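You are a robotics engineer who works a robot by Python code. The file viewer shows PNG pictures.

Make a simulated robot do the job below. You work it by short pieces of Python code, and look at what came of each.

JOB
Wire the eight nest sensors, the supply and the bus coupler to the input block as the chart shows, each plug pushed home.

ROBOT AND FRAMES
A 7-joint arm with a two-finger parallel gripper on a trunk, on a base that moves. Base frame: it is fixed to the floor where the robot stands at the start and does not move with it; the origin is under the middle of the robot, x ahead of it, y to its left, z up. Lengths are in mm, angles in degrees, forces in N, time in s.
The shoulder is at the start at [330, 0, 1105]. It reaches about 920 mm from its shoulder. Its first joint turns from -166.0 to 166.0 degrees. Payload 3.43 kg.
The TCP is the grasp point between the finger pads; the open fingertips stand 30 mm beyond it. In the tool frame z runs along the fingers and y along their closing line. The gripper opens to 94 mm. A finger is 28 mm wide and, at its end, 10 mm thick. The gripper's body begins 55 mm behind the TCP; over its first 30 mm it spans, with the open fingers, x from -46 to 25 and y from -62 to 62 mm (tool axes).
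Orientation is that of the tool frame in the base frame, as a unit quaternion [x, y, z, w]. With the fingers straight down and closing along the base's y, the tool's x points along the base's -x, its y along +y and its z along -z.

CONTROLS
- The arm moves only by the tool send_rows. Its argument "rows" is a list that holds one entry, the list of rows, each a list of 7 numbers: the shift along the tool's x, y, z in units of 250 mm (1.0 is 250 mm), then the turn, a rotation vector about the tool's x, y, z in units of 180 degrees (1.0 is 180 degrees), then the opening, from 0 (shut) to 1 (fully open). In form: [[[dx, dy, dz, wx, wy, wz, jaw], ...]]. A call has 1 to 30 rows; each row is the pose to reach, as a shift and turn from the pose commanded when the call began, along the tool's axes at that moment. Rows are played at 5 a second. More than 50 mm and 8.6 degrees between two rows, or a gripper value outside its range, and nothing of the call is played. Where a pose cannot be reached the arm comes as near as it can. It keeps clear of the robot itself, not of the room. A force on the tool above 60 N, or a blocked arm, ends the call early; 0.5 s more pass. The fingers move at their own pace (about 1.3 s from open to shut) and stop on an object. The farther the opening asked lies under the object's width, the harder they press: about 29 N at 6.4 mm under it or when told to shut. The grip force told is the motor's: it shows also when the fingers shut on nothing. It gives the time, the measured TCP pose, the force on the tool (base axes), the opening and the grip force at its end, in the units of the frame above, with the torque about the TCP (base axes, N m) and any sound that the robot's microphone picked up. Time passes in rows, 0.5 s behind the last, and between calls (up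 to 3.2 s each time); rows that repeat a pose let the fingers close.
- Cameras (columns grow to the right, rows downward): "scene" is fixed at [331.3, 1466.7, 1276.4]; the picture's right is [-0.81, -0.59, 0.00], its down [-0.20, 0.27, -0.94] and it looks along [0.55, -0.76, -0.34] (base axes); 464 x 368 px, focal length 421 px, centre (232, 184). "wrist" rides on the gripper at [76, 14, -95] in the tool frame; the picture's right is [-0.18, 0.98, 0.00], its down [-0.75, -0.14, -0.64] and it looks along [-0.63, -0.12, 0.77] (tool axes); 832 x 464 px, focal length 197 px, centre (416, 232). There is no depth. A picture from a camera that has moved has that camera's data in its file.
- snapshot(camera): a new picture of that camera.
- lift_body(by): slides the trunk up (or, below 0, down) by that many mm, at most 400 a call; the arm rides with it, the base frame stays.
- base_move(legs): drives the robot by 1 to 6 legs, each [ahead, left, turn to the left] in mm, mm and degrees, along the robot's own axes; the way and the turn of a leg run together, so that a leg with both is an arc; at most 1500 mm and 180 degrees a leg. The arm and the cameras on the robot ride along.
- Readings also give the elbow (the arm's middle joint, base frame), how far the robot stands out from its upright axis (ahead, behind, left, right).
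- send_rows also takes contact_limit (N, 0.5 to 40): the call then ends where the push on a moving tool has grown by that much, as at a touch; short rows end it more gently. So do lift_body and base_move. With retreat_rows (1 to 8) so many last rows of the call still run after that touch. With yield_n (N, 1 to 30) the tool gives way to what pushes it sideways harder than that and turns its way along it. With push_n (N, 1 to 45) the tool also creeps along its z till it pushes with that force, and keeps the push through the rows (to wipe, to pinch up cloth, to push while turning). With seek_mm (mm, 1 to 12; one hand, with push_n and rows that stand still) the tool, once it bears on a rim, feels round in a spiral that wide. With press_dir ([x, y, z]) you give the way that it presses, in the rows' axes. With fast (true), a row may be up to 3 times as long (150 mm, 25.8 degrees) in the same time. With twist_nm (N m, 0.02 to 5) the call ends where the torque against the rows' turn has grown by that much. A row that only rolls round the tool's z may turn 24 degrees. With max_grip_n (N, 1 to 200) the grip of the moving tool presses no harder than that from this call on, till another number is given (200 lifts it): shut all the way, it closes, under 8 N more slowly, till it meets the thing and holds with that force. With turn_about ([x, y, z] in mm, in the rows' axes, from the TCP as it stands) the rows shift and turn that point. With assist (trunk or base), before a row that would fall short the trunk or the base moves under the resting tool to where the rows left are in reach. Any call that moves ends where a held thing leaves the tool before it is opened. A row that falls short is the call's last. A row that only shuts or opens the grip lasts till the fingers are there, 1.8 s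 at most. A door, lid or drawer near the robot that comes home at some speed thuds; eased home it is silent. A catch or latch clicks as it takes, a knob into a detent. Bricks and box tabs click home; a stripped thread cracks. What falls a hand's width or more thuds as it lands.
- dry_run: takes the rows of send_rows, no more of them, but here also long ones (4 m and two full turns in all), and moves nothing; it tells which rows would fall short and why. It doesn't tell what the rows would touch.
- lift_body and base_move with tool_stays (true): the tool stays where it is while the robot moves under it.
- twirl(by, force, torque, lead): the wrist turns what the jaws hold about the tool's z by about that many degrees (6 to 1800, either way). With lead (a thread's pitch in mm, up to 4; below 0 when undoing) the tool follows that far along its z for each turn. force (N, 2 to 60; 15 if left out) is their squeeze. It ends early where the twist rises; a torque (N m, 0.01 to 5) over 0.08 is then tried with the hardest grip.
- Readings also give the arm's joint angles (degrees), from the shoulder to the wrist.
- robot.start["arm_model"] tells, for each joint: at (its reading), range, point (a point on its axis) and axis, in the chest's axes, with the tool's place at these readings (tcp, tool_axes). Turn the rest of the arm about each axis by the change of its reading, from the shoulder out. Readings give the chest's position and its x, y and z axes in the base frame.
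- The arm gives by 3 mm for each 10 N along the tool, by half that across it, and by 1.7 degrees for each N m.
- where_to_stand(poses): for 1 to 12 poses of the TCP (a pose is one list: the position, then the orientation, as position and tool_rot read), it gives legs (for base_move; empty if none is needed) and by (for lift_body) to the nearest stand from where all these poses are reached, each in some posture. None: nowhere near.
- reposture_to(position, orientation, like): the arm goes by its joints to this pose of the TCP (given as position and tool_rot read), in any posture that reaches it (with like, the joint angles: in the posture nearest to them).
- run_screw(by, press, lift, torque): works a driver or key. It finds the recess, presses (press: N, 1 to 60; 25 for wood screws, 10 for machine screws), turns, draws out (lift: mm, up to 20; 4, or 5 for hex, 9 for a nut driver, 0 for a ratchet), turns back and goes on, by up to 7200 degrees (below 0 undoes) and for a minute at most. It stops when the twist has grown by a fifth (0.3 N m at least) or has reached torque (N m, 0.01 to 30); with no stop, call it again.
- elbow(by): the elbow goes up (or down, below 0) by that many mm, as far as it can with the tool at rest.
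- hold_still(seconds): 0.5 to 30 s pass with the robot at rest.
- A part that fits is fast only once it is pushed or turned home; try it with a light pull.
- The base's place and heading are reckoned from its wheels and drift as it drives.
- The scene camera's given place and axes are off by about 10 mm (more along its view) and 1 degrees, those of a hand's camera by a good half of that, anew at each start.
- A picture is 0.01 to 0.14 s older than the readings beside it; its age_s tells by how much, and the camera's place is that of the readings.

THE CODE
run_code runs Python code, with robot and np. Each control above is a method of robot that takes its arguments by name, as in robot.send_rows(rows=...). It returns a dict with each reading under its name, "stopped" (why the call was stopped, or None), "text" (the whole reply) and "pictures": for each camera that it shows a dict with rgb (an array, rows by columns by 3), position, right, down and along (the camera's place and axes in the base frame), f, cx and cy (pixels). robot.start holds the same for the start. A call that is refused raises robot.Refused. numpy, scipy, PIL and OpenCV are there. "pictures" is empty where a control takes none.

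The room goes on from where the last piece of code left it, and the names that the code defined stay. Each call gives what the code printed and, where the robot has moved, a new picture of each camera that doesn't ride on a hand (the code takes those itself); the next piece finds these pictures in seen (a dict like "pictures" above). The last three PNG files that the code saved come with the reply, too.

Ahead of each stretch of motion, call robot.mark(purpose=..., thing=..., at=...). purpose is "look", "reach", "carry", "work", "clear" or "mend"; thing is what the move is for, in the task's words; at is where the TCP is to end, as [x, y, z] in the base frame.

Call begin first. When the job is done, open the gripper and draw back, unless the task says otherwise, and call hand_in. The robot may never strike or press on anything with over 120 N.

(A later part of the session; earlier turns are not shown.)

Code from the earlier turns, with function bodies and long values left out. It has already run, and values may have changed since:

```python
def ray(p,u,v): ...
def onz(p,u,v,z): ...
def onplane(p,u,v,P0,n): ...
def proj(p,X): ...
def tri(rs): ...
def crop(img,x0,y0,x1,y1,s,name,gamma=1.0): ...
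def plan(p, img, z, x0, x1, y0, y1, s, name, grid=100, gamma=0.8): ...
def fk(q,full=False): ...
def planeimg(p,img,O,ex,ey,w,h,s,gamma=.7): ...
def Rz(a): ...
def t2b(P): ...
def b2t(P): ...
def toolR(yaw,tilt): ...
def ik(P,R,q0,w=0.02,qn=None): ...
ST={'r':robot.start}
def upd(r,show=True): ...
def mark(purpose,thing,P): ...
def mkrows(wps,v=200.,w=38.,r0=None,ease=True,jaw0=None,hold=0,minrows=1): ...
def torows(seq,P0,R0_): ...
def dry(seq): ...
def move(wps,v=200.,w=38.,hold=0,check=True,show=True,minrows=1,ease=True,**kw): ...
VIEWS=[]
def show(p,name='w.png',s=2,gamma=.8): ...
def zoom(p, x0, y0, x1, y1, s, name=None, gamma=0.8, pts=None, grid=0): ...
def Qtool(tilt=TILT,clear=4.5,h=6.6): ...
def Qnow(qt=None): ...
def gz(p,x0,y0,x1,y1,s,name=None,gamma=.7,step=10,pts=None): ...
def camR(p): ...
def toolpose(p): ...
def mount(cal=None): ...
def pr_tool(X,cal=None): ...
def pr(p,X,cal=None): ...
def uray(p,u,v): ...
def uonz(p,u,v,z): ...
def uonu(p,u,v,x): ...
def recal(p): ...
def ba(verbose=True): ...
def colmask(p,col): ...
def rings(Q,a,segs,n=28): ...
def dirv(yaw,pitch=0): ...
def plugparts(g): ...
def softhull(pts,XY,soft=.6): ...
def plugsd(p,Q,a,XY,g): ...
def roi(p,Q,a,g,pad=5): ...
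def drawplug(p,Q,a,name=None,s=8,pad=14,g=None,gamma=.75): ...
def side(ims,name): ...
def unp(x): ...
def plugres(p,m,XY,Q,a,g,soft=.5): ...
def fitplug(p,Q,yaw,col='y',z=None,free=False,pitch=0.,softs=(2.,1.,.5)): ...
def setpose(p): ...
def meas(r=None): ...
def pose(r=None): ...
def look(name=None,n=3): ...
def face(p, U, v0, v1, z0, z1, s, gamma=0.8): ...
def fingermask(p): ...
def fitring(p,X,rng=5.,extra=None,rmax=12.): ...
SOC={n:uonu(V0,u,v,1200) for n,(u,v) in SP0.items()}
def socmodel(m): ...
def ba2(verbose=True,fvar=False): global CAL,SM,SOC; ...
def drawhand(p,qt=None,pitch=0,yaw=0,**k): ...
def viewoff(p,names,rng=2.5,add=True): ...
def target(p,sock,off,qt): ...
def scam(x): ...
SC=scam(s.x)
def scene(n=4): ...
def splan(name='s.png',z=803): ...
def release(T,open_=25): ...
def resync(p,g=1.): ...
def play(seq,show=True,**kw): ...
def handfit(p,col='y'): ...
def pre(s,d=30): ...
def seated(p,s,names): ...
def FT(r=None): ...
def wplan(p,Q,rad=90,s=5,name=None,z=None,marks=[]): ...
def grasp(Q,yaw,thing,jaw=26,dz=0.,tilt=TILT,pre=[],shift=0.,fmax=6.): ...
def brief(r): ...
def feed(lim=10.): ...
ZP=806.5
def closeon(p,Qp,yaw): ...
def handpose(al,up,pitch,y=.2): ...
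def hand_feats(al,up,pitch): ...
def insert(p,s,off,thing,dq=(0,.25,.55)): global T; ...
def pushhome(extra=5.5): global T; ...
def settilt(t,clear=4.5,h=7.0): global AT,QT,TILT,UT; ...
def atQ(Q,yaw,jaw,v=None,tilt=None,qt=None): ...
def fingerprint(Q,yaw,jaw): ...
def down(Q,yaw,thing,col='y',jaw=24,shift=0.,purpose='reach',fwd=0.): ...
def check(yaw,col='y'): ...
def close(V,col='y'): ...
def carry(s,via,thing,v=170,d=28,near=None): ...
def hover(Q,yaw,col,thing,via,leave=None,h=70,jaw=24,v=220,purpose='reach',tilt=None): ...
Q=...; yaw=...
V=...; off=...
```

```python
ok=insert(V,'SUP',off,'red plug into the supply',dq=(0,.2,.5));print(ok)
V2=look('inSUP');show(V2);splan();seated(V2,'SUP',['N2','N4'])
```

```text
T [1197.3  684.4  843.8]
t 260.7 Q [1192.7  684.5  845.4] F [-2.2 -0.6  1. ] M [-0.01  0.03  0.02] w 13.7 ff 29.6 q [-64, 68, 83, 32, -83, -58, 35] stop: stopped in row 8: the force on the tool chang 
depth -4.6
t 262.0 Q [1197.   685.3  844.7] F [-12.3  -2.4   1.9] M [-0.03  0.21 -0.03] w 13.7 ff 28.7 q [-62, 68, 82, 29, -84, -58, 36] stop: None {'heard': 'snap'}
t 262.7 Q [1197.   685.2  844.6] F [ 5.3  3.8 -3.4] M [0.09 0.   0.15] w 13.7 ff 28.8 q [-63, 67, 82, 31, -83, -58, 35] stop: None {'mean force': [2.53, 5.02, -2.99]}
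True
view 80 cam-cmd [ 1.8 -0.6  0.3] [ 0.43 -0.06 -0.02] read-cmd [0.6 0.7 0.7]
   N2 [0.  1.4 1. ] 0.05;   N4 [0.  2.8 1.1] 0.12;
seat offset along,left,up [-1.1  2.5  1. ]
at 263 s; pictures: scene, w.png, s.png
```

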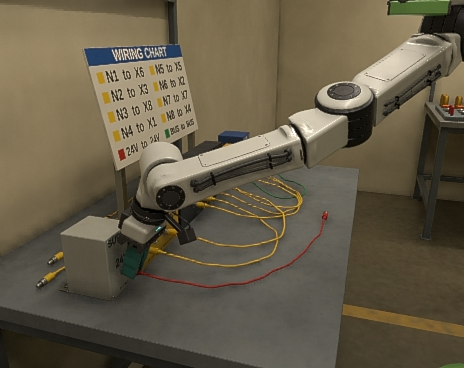

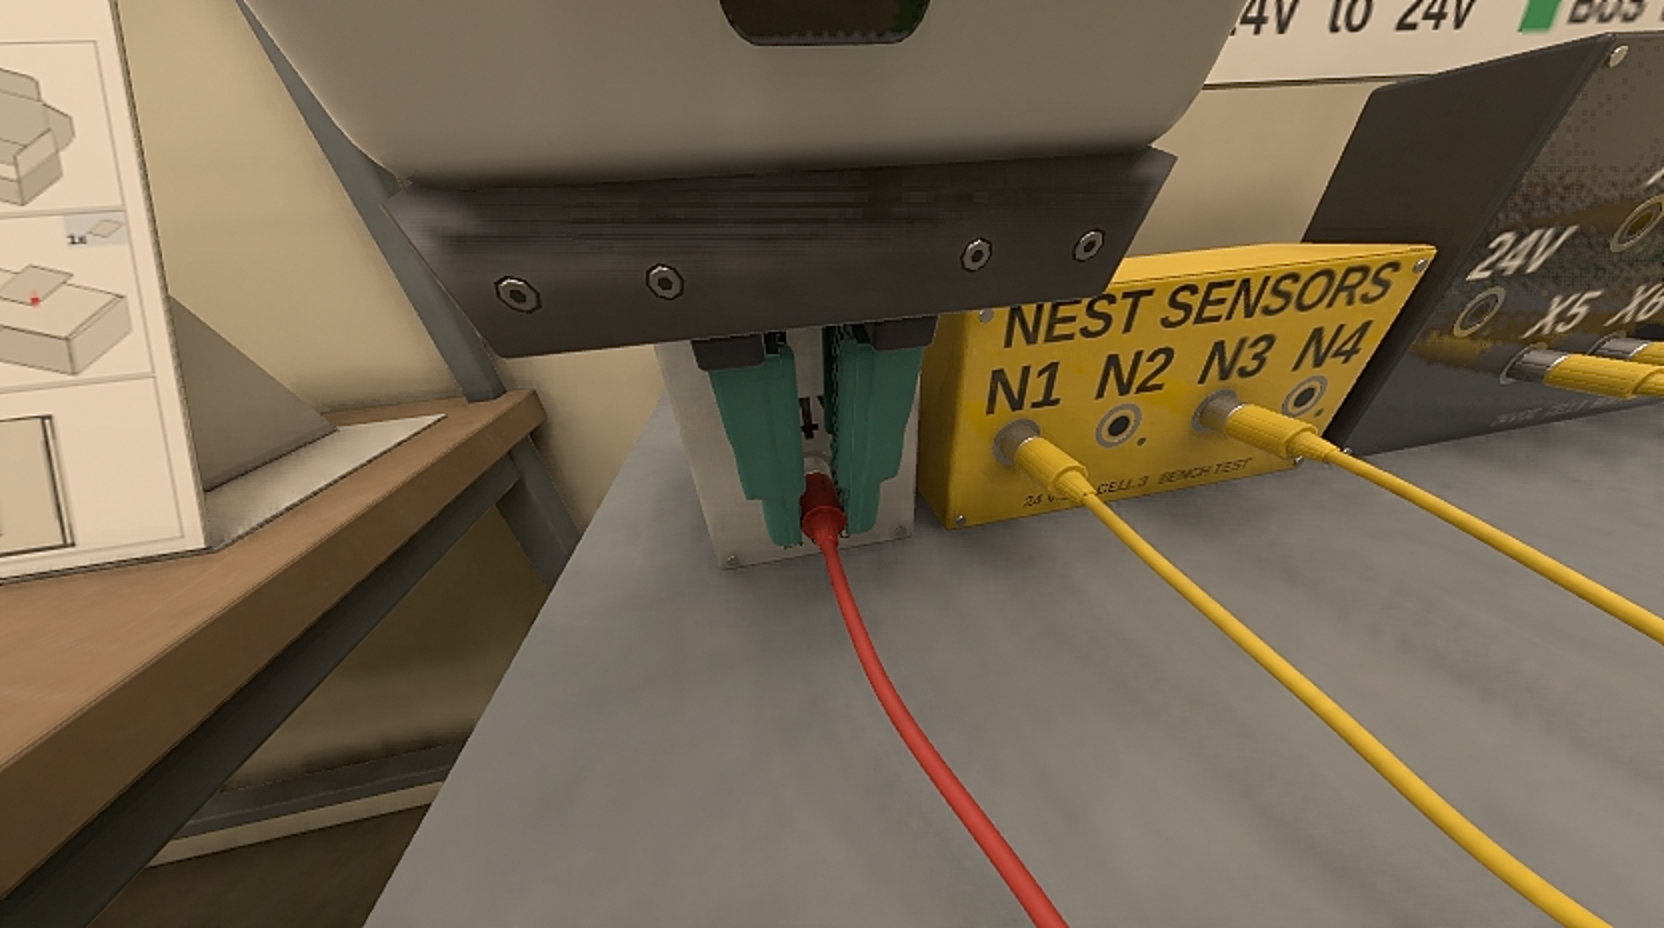

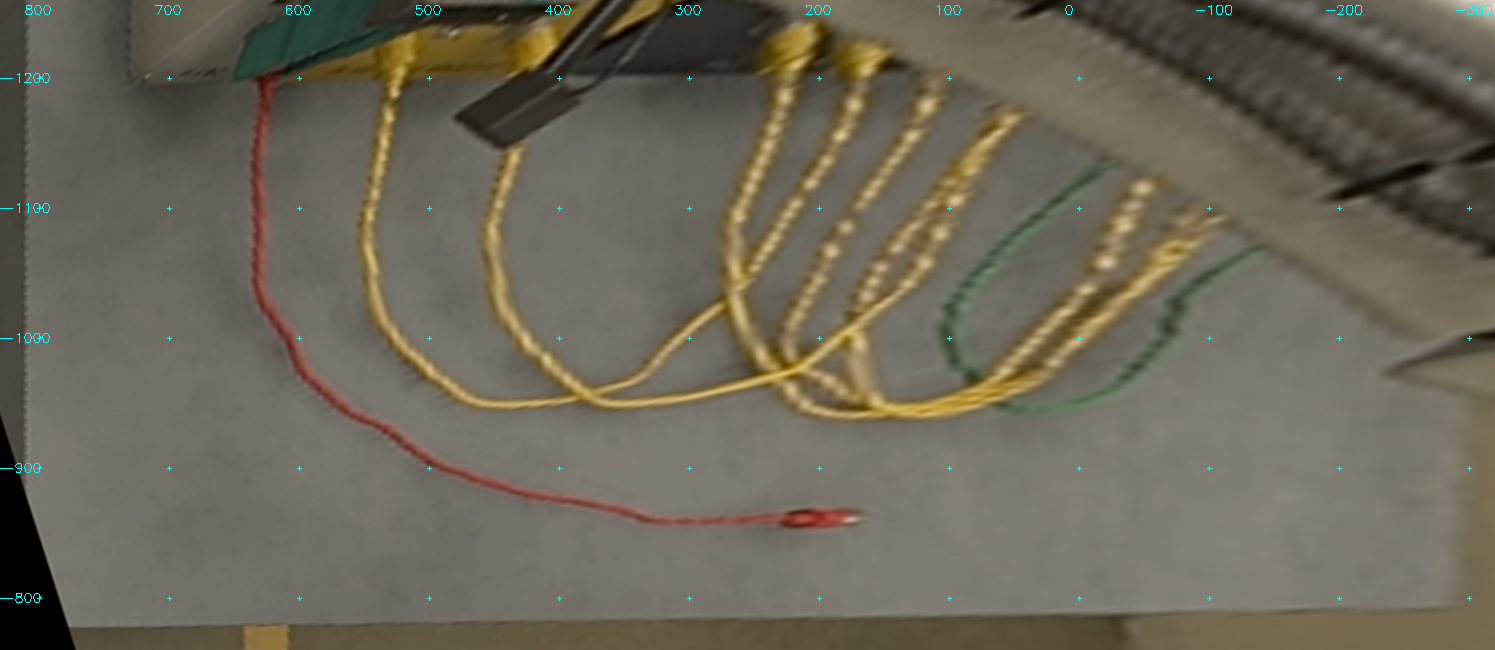

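```python
V,Q,yaw=hover(np.array([863,182,ZP]),-89,'r','red plug for the input block',via=[([1100,625,925],-8),([965,400,930],-50)],leave='plug in the supply',jaw=24)
```

```text
t 263.5 Q [1198.1  683.2  845.8] F [-0.3 -0.1  0.1] M [ 0.02 -0.04 -0.02] w 24.7 ff 0.1 q [-62, 68, 81, 30, -83, -58, 36] stop: None 
t 267.3 Q [858.4 193.5 875.6] F [-0.1  0.3 -0.7] M [ 0.02 -0.01  0.  ] w 26.6 ff 0.1 q [-86, 63, 117, 131, -66, -74, 40] stop: None 
view 81 cam-cmd [-2.3  0.3 -0.5] [ 0.03  0.19 -0.36] read-cmd [-4.1  1.4 -0.9]
plug [863.8 176.7 806.5] yaw -90.3 pitch 0.0 rms 0.059
at 267 s; pictures: scene, w.png, s.png, a.png
```

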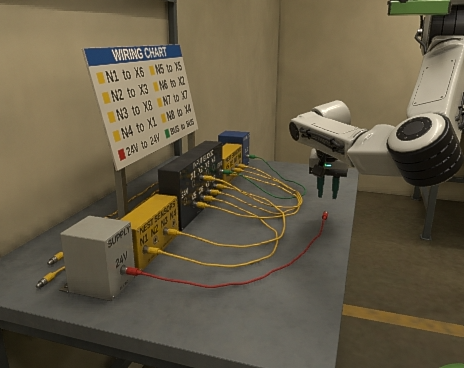

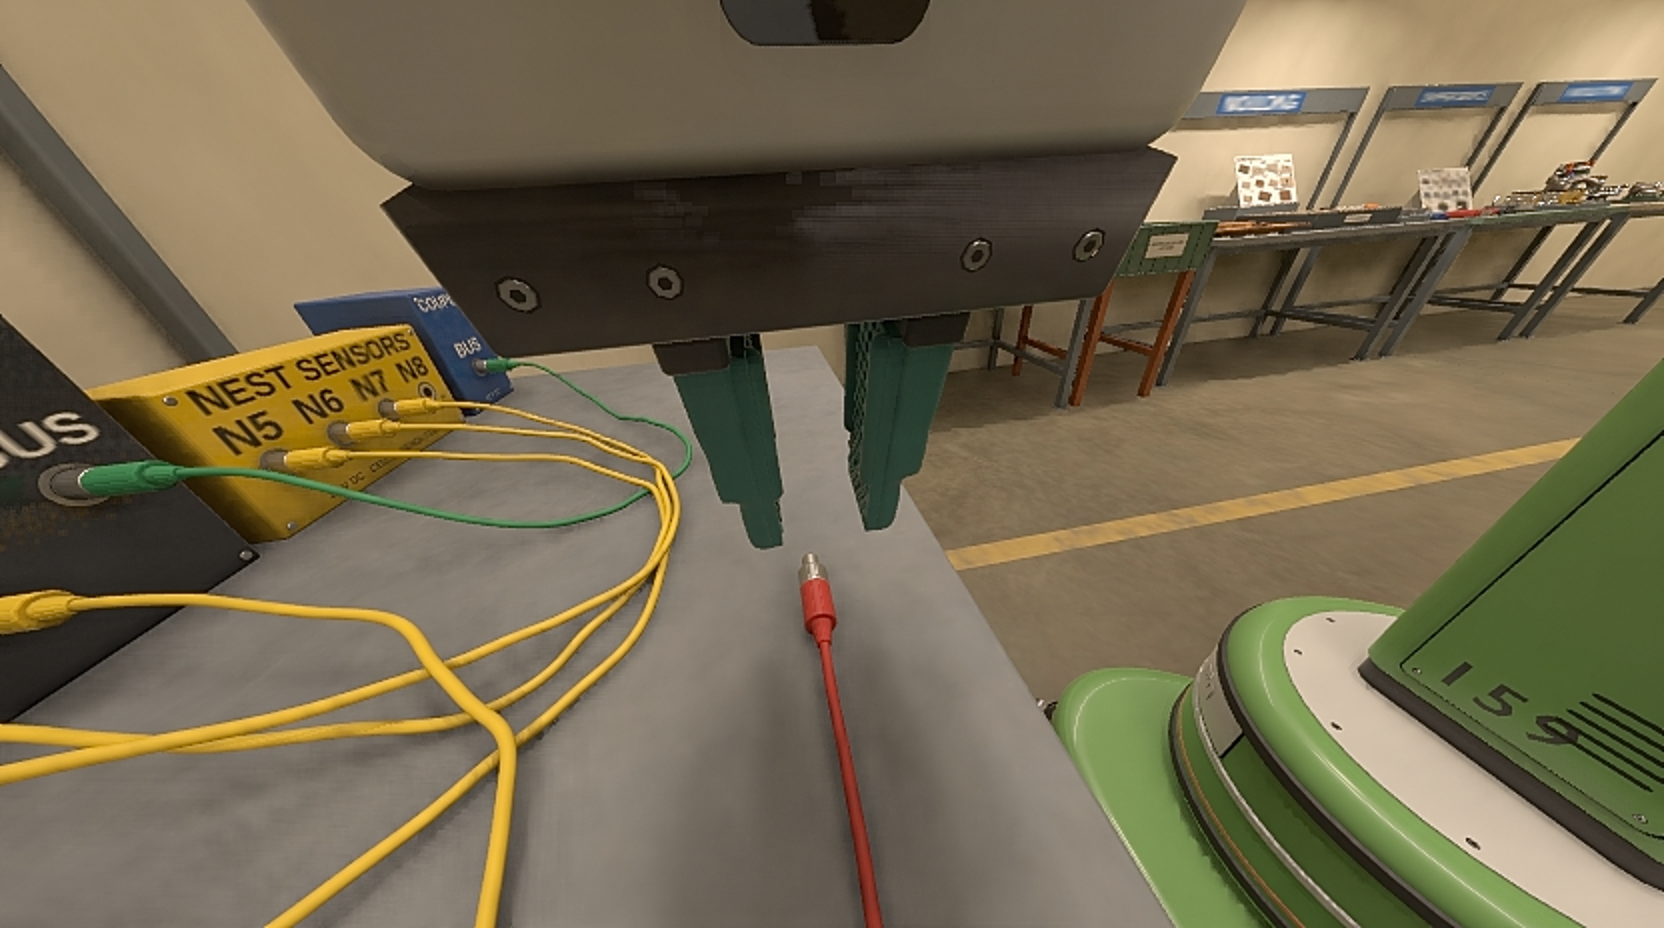

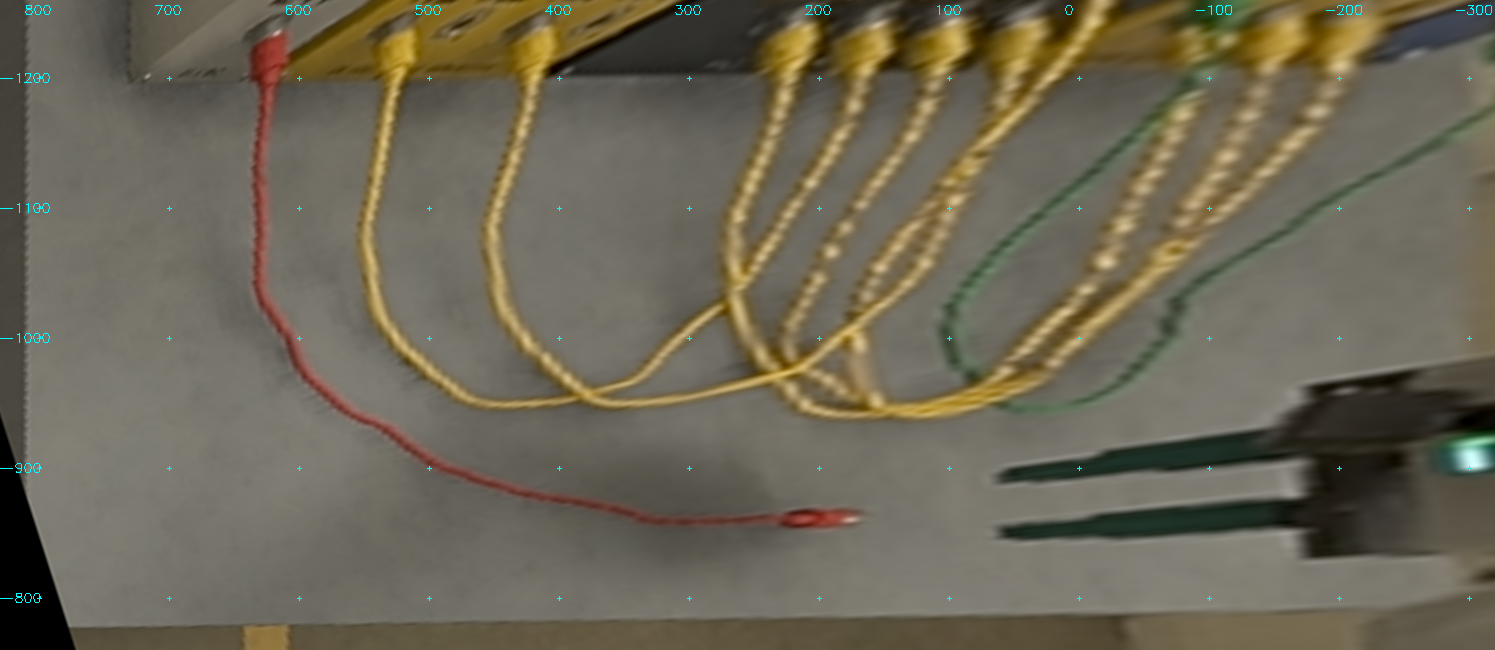

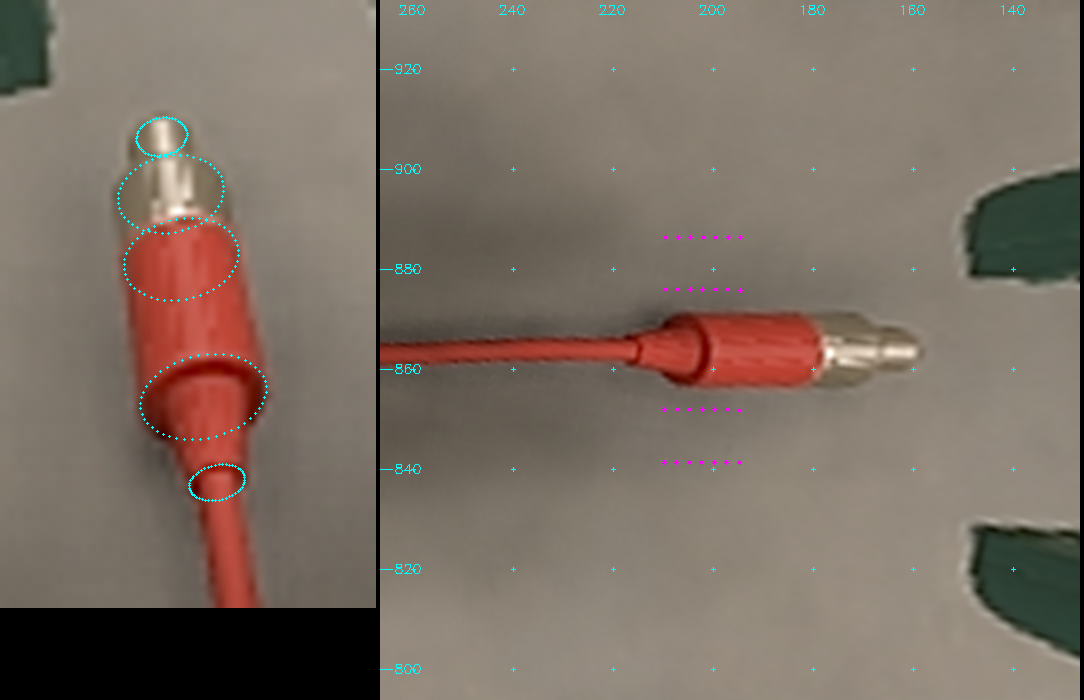

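```python
V=down(Q,yaw,'red plug for the input block','r',jaw=24)
ok=False
if V['fit'][2]<7: ok,Wg=close(V,'r');print(ok)
```

```text
t 269.2 Q [864.1 176.3 805.9] F [-0.1 -0.2  2.4] M [0.03 0.01 0.04] w 23.8 ff 0.2 q [-84, 58, 124, 122, -59, -69, 43] stop: None {'mean force': [0.43, 0.3, 1.7]}
view 82 cam-cmd [ 2.2 -0.6  3. ] [ 0.12 -0.07  0.03] read-cmd [ 0.2 -0.5  0.5]
plug [864.6 178.3 808.4] yaw -90.2 pitch 0.0 rms 0.068
Fz 1.7  plug along -2.1 left -1.6 dyaw 0.1
t 270.7 Q [862.  177.2 807.8] F [-1.  -1.4  4.8] M [-0.03  0.05 -0.02] w 13.5 ff 29.1 q [-85, 58, 124, 123, -59, -68, 43] stop: None {'mean force': [-0.74, -0.98, 4.27]}
view 83 cam-cmd [ 1.6 -1.9  1.6] [ 0.   -0.08 -0.11] read-cmd [-0.2 -1.7  2.3]
True
at 271 s; pictures: scene, g.png
```

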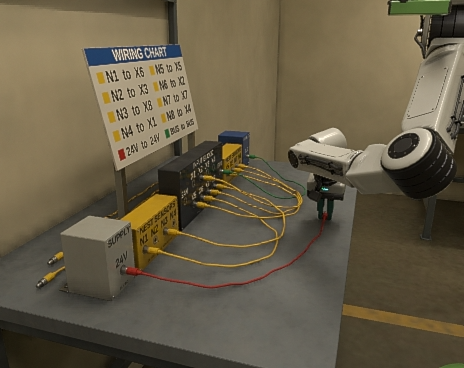

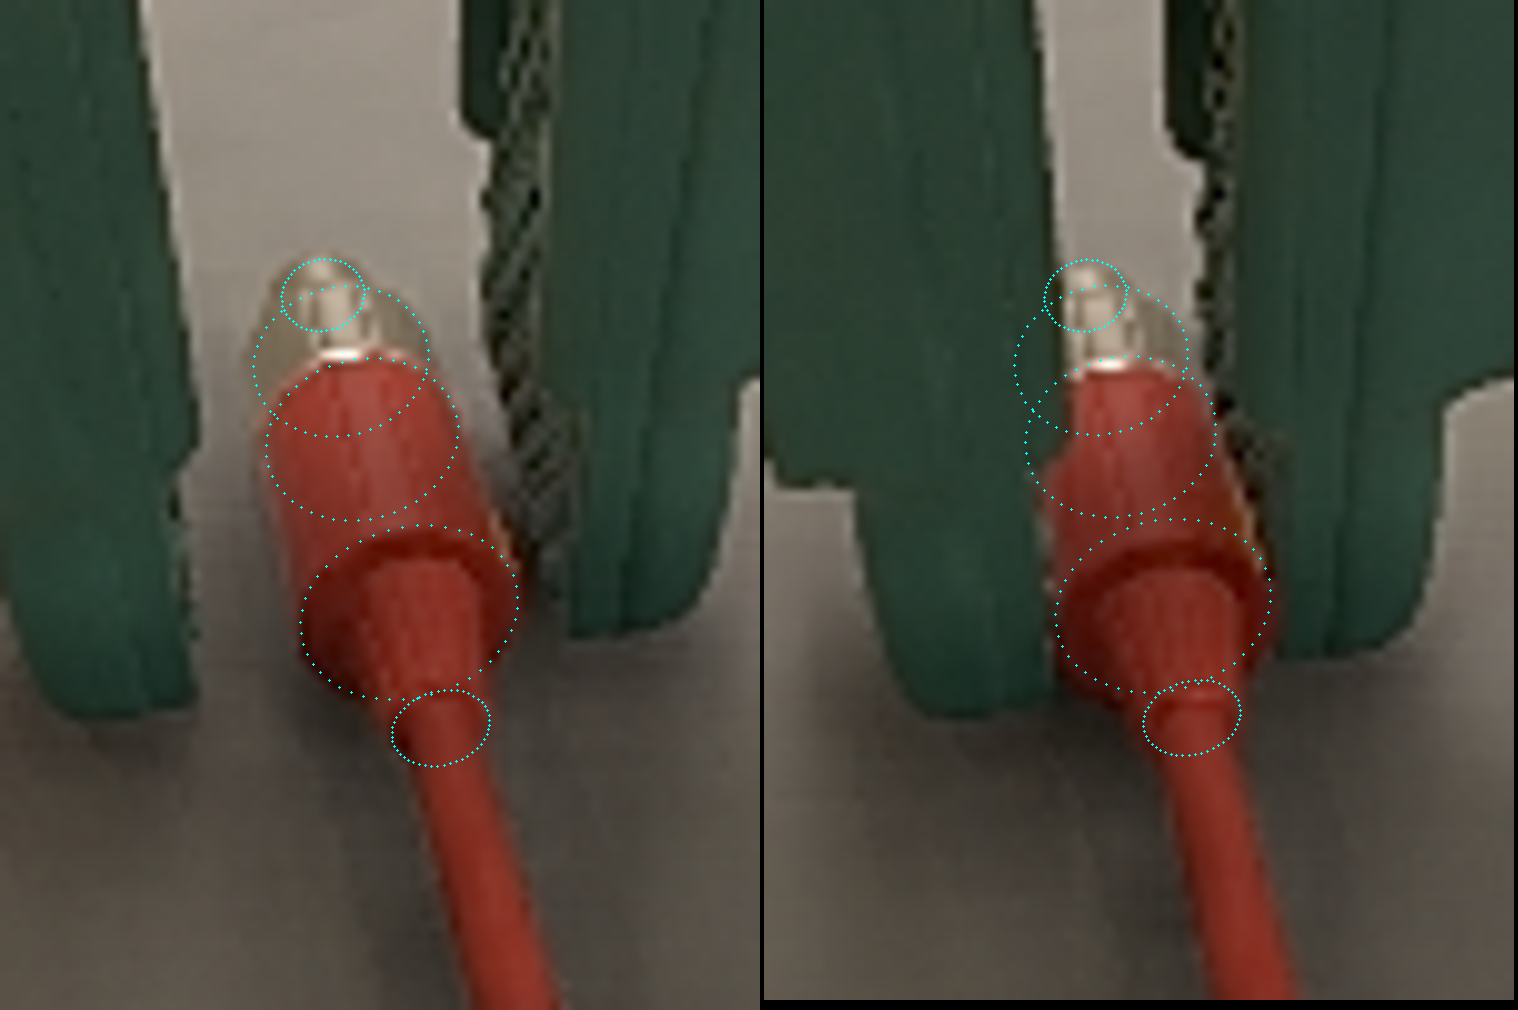

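```python
V,off=carry('I24',[([866,187,852],-88),([945,265,905],-54),([1070,360,912],-13)],'red plug for the input block',near=['I24','N4','X1','N2'])
print(off)
```

```text
t 274.4 Q [1175.3  379.3  875.8] F [ 0.9 -0.3  0. ] M [-0.02 -0.02  0.01] w 13.5 ff 29.4 q [-68, 55, 82, 92, -48, -79, -21] stop: None 
view 84 cam-cmd [0.3 0.8 2.6] [-0.01 -0.17  0.16] read-cmd [0.6 0.  1.5]
   I24 [0.  1.  1.4] 0.17;   N4 [0.  0.4 1.6] 0.04;   X1 [0.  1.1 1.3] 0.19;   N2 [ 0.  -0.3  1.6] 0.05;
[0.         0.67291088 1.50010219]
at 274 s; pictures: scene, w.png, s.png, a.png
```

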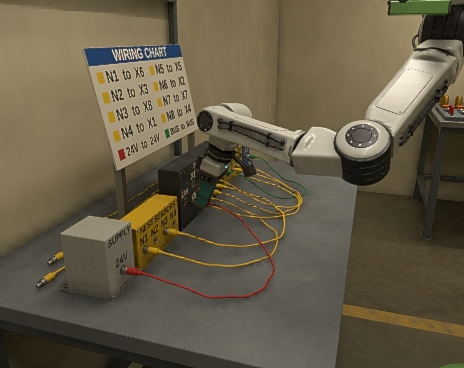

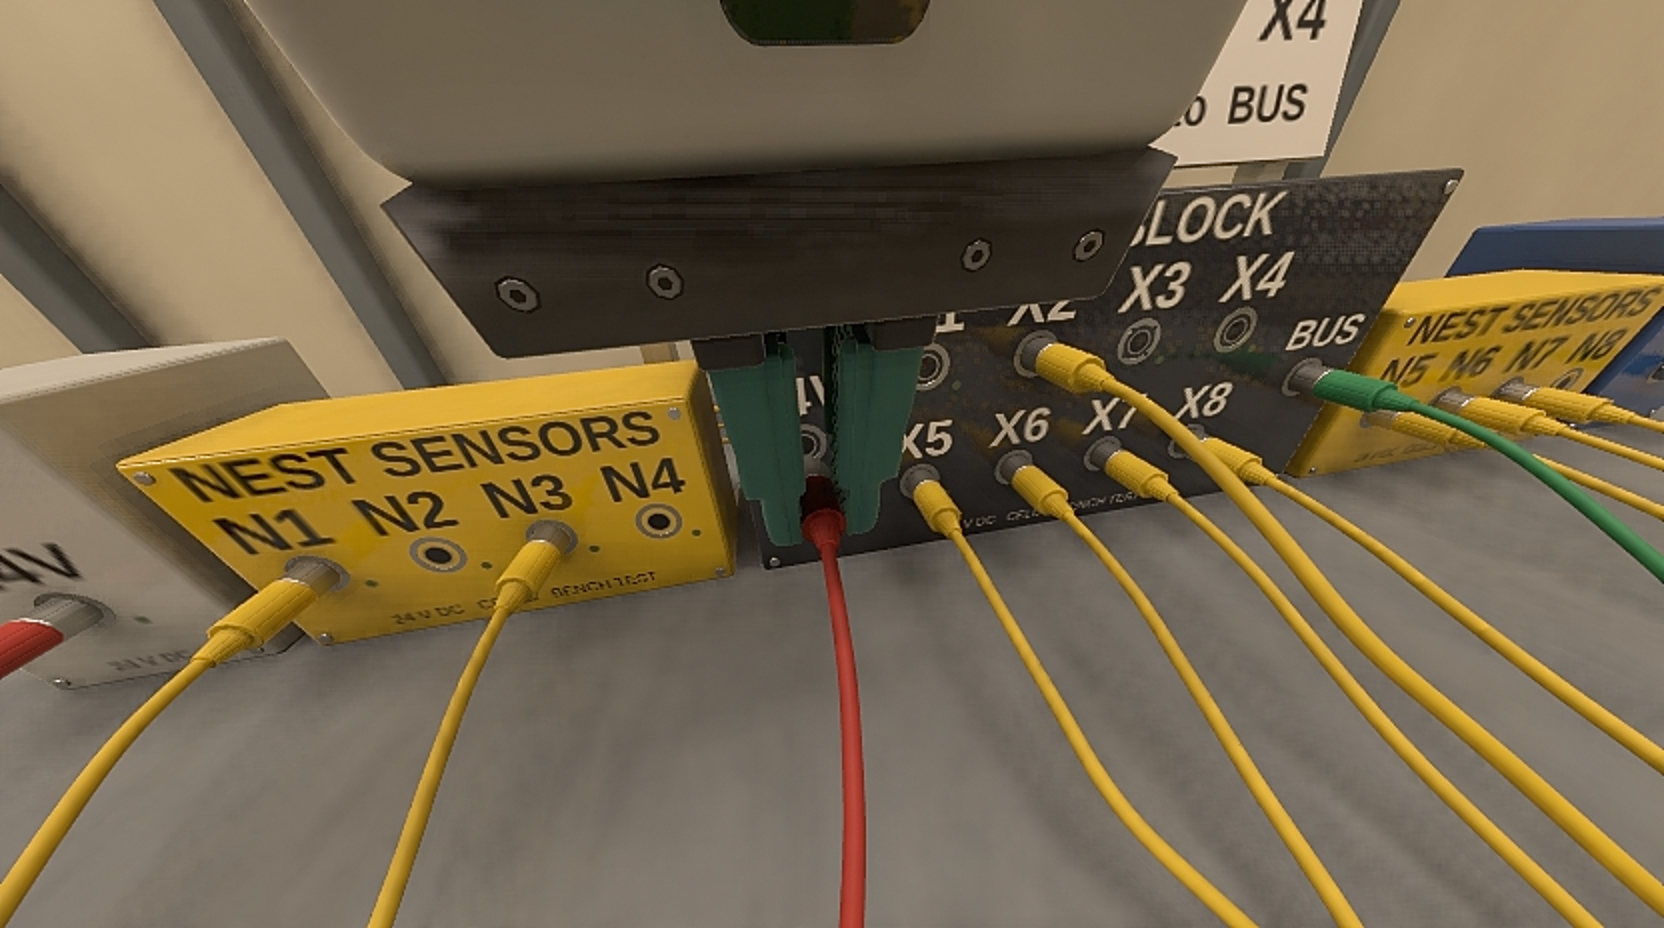

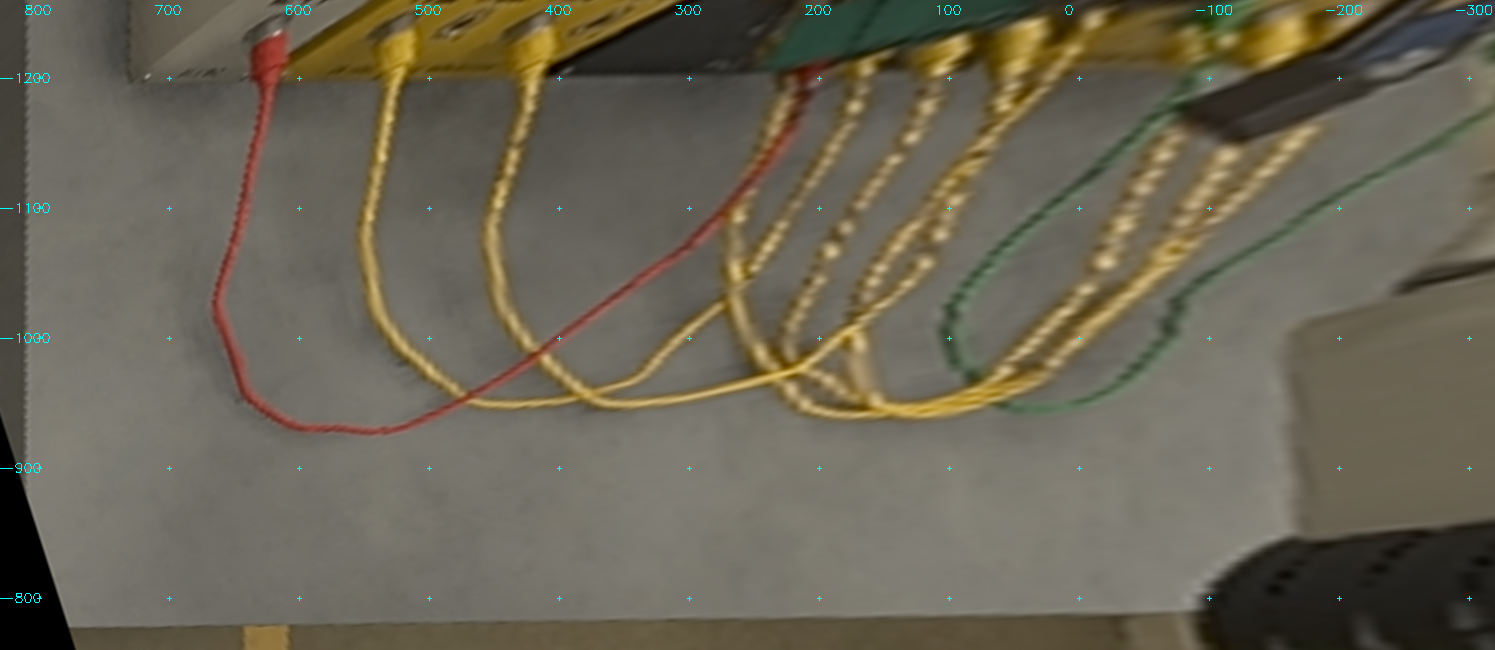

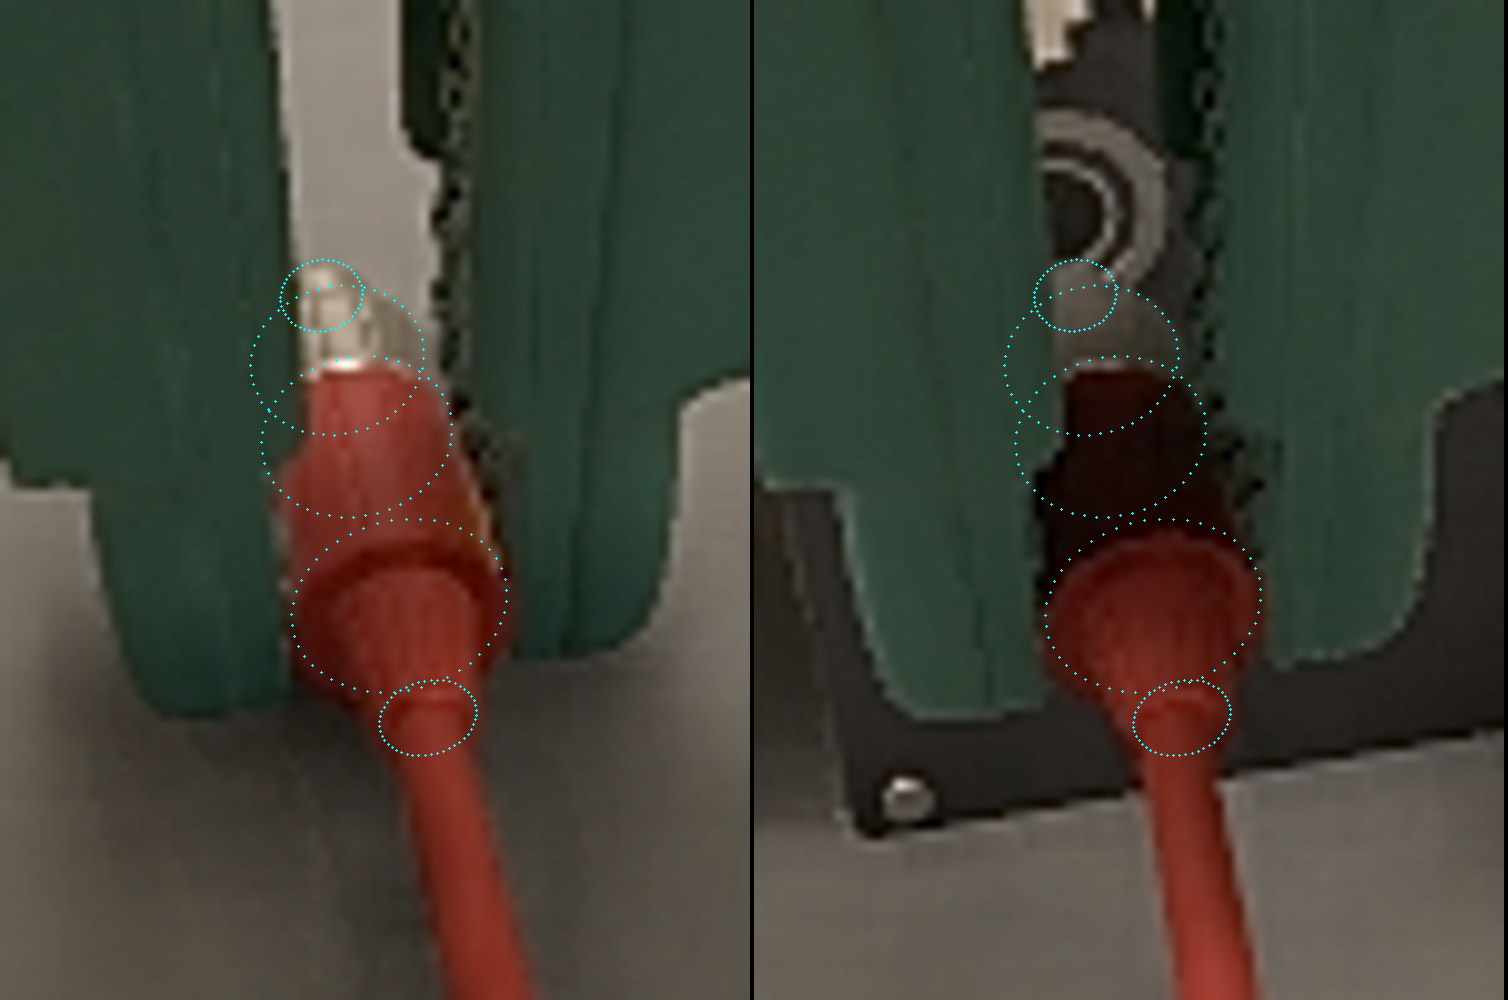

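```python
off=np.array([0,.9,1.45])
ok=insert(V,'I24',off,'red plug into the input block',dq=(-1.5,.1,.45));print(ok)
V2=look('inI24');show(V2);splan();seated(V2,'I24',['N2','N4','X3'])
print(ST['r']['text'])
```

```text
T [1204.1  379.9  873.9]
t 276.4 Q [1198.8  380.8  875.1] F [-9.2  0.4  1.7] M [-0.01  0.12 -0.01] w 13.5 ff 28.8 q [-63, 56, 79, 86, -48, -78, -19] stop: None 
depth -5.3
t 277.5 Q [1203.5  379.8  875. ] F [-16.9  -1.4   2. ] M [-0.03  0.27 -0.05] w 13.5 ff 29.1 q [-62, 56, 78, 85, -49, -78, -18] stop: None {'heard': 'snap'}
t 278.2 Q [1205.3  379.6  875.7] F [ 6.1  0.  -3.8] M [ 0.01 -0.04 -0.02] w 13.5 ff 28.6 q [-63, 56, 80, 86, -49, -77, -19] stop: None {'mean force': [5.76, 1.87, -3.69]}
True
view 85 cam-cmd [ 2.  -0.3 -0.5] [ 0.13 -0.5   0.06] read-cmd [ 3.4 -0.4  1.3]
   N2 [ 0.   0.6 -0.2] 0.08;   N4 [ 0.   0.5 -0.4] 0.04;   X3 [ 0.  -0.  -0.7] 0.2;
seat offset along,left,up [-1.2  0.4 -0. ]
time_s: 278.2
position: [1006.2, 719.0, 901.4]
tool_rot: [-0.162, 0.971, 0.029, 0.176]
force: [5.8, 1.9, -3.8]
mean force: [5.76, 1.87, -3.69]
ft_torque: [0.02, -0.04, -0.02]
width: 13.5
finger_force: 28.6
joint angles: [-62.9, 56.1, 79.6, 85.9, -48.6, -76.9, -19.2]
elbow: [607.2, 726.0, 1082.8]
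joints allow a turn about the tool's z of: [200.0, -180.0]
trunk travel left (down, up): [-482.0, 128.0]
robot x, y, heading: [203.0, 329.1, 17.7]
stands out: [905.0, 449.0, 341.0, 341.0]
chest position: [520.3, 426.7, 1286.8]
chest axes: [[0.9515, 0.3076, -0.0005], [-0.3076, 0.9515, -0.0001], [0.0004, 0.0002, 1.0]]
at 278 s; pictures: scene, w.png, s.png
```

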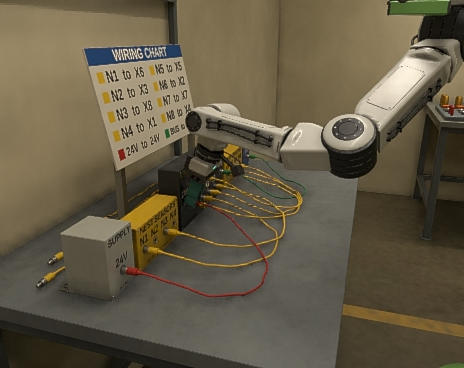

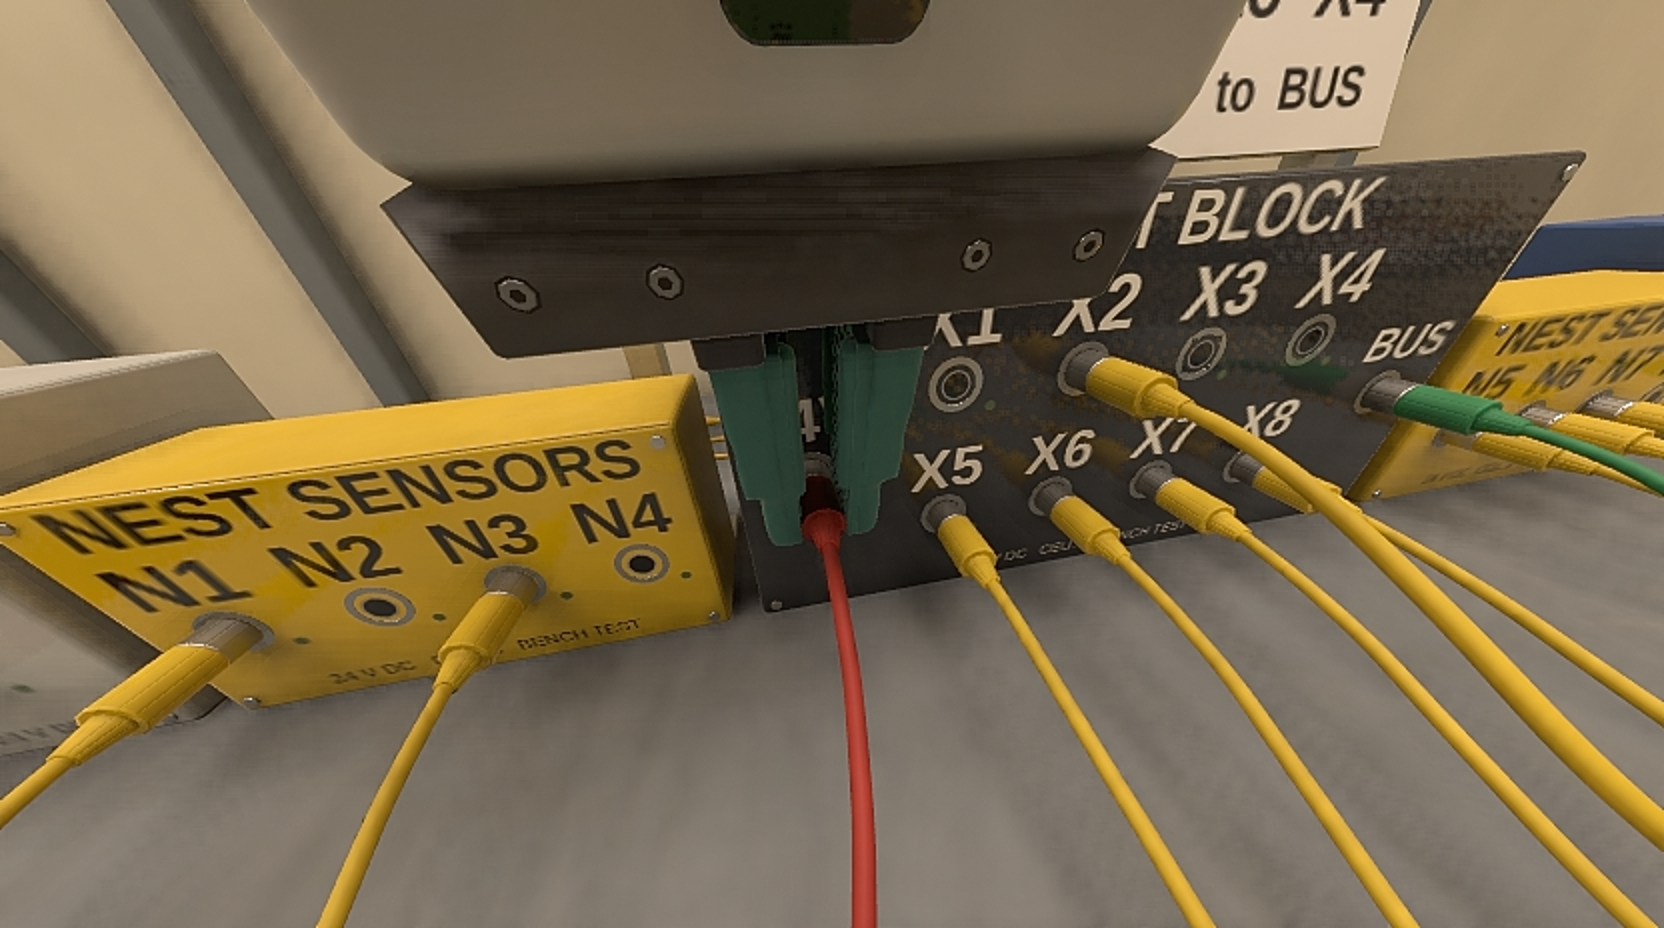

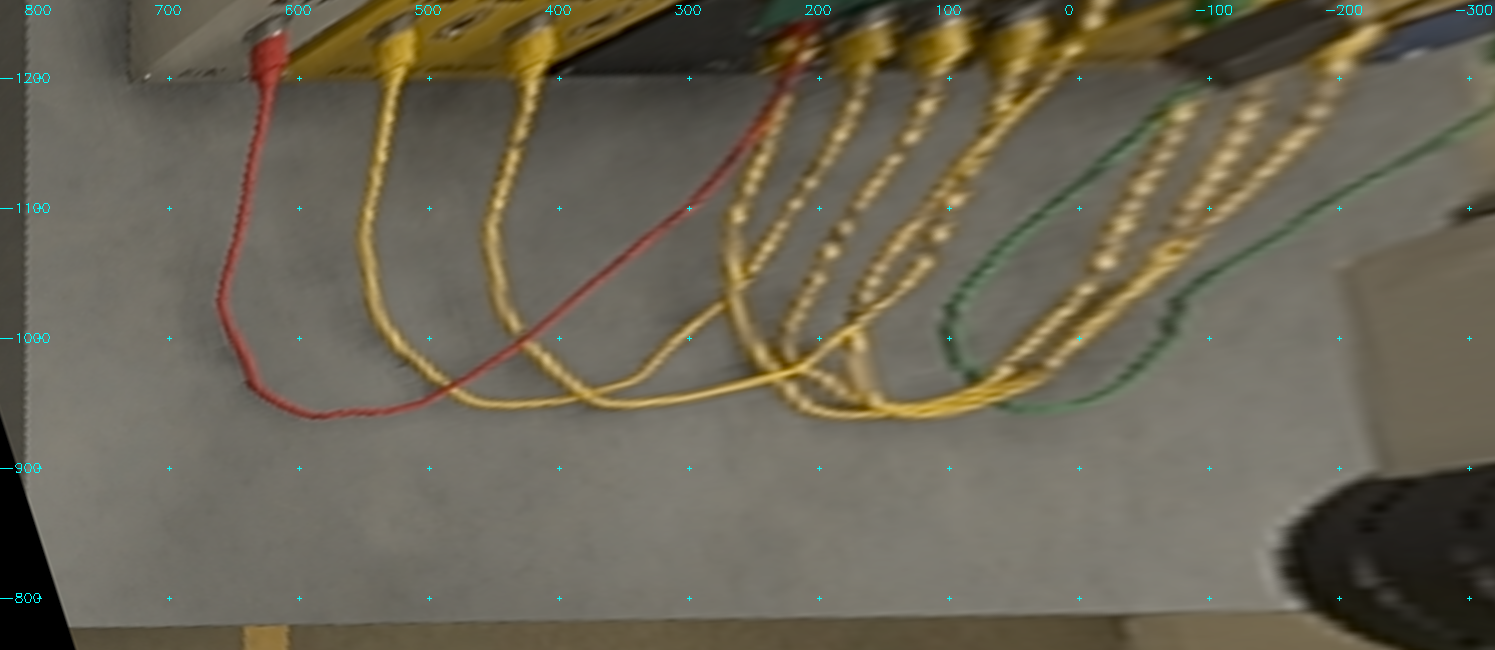

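```python
S=scene(8)
crop(S['img'],0,130,260,330,6,'c.png',gamma=.7)
o=plan(S,S['img'],806,1150,1520,-320,830,1.3,'s.png')
print({k:(np.round(v,3) if k!='img' and k!='rgb' else None) for k,v in SC.items()})
show(VIEWS[38],'w.png');print(toolpose(VIEWS[38]))
print([ (v['id'],v['name'],np.round(toolpose(v)[0]).tolist()) for v in VIEWS if toolpose(v)[0][2]>930])
```

```text
{'position': array([ 755.243, 1303.831, 1267.38 ]), 'right': array([-0.948, -0.32 , -0.013]), 'down': array([-0.091,  0.31 , -0.946]), 'along': array([ 0.307, -0.896, -0.323]), 'f': np.float64(421.2), 'cx': np.int64(232), 'cy': np.int64(184)}
(array([ 996.71679084,  118.46038509, 1073.23309503]), array([[-0.90540602,  0.00127618,  0.42454483],
       [ 0.00058219,  0.99999827, -0.00176438],
       [-0.42454635, -0.00135032, -0.9054052 ]]))
[(0, 'over', [900.0, 448.0, 1020.0]), (38, 'topG', [997.0, 118.0, 1073.0]), (39, 'G2', [957.0, -171.0, 977.0]), (65, 'homeX2', [1176.0, 270.0, 930.0])]
at 278 s; pictures: c.png, s.png, w.png
```

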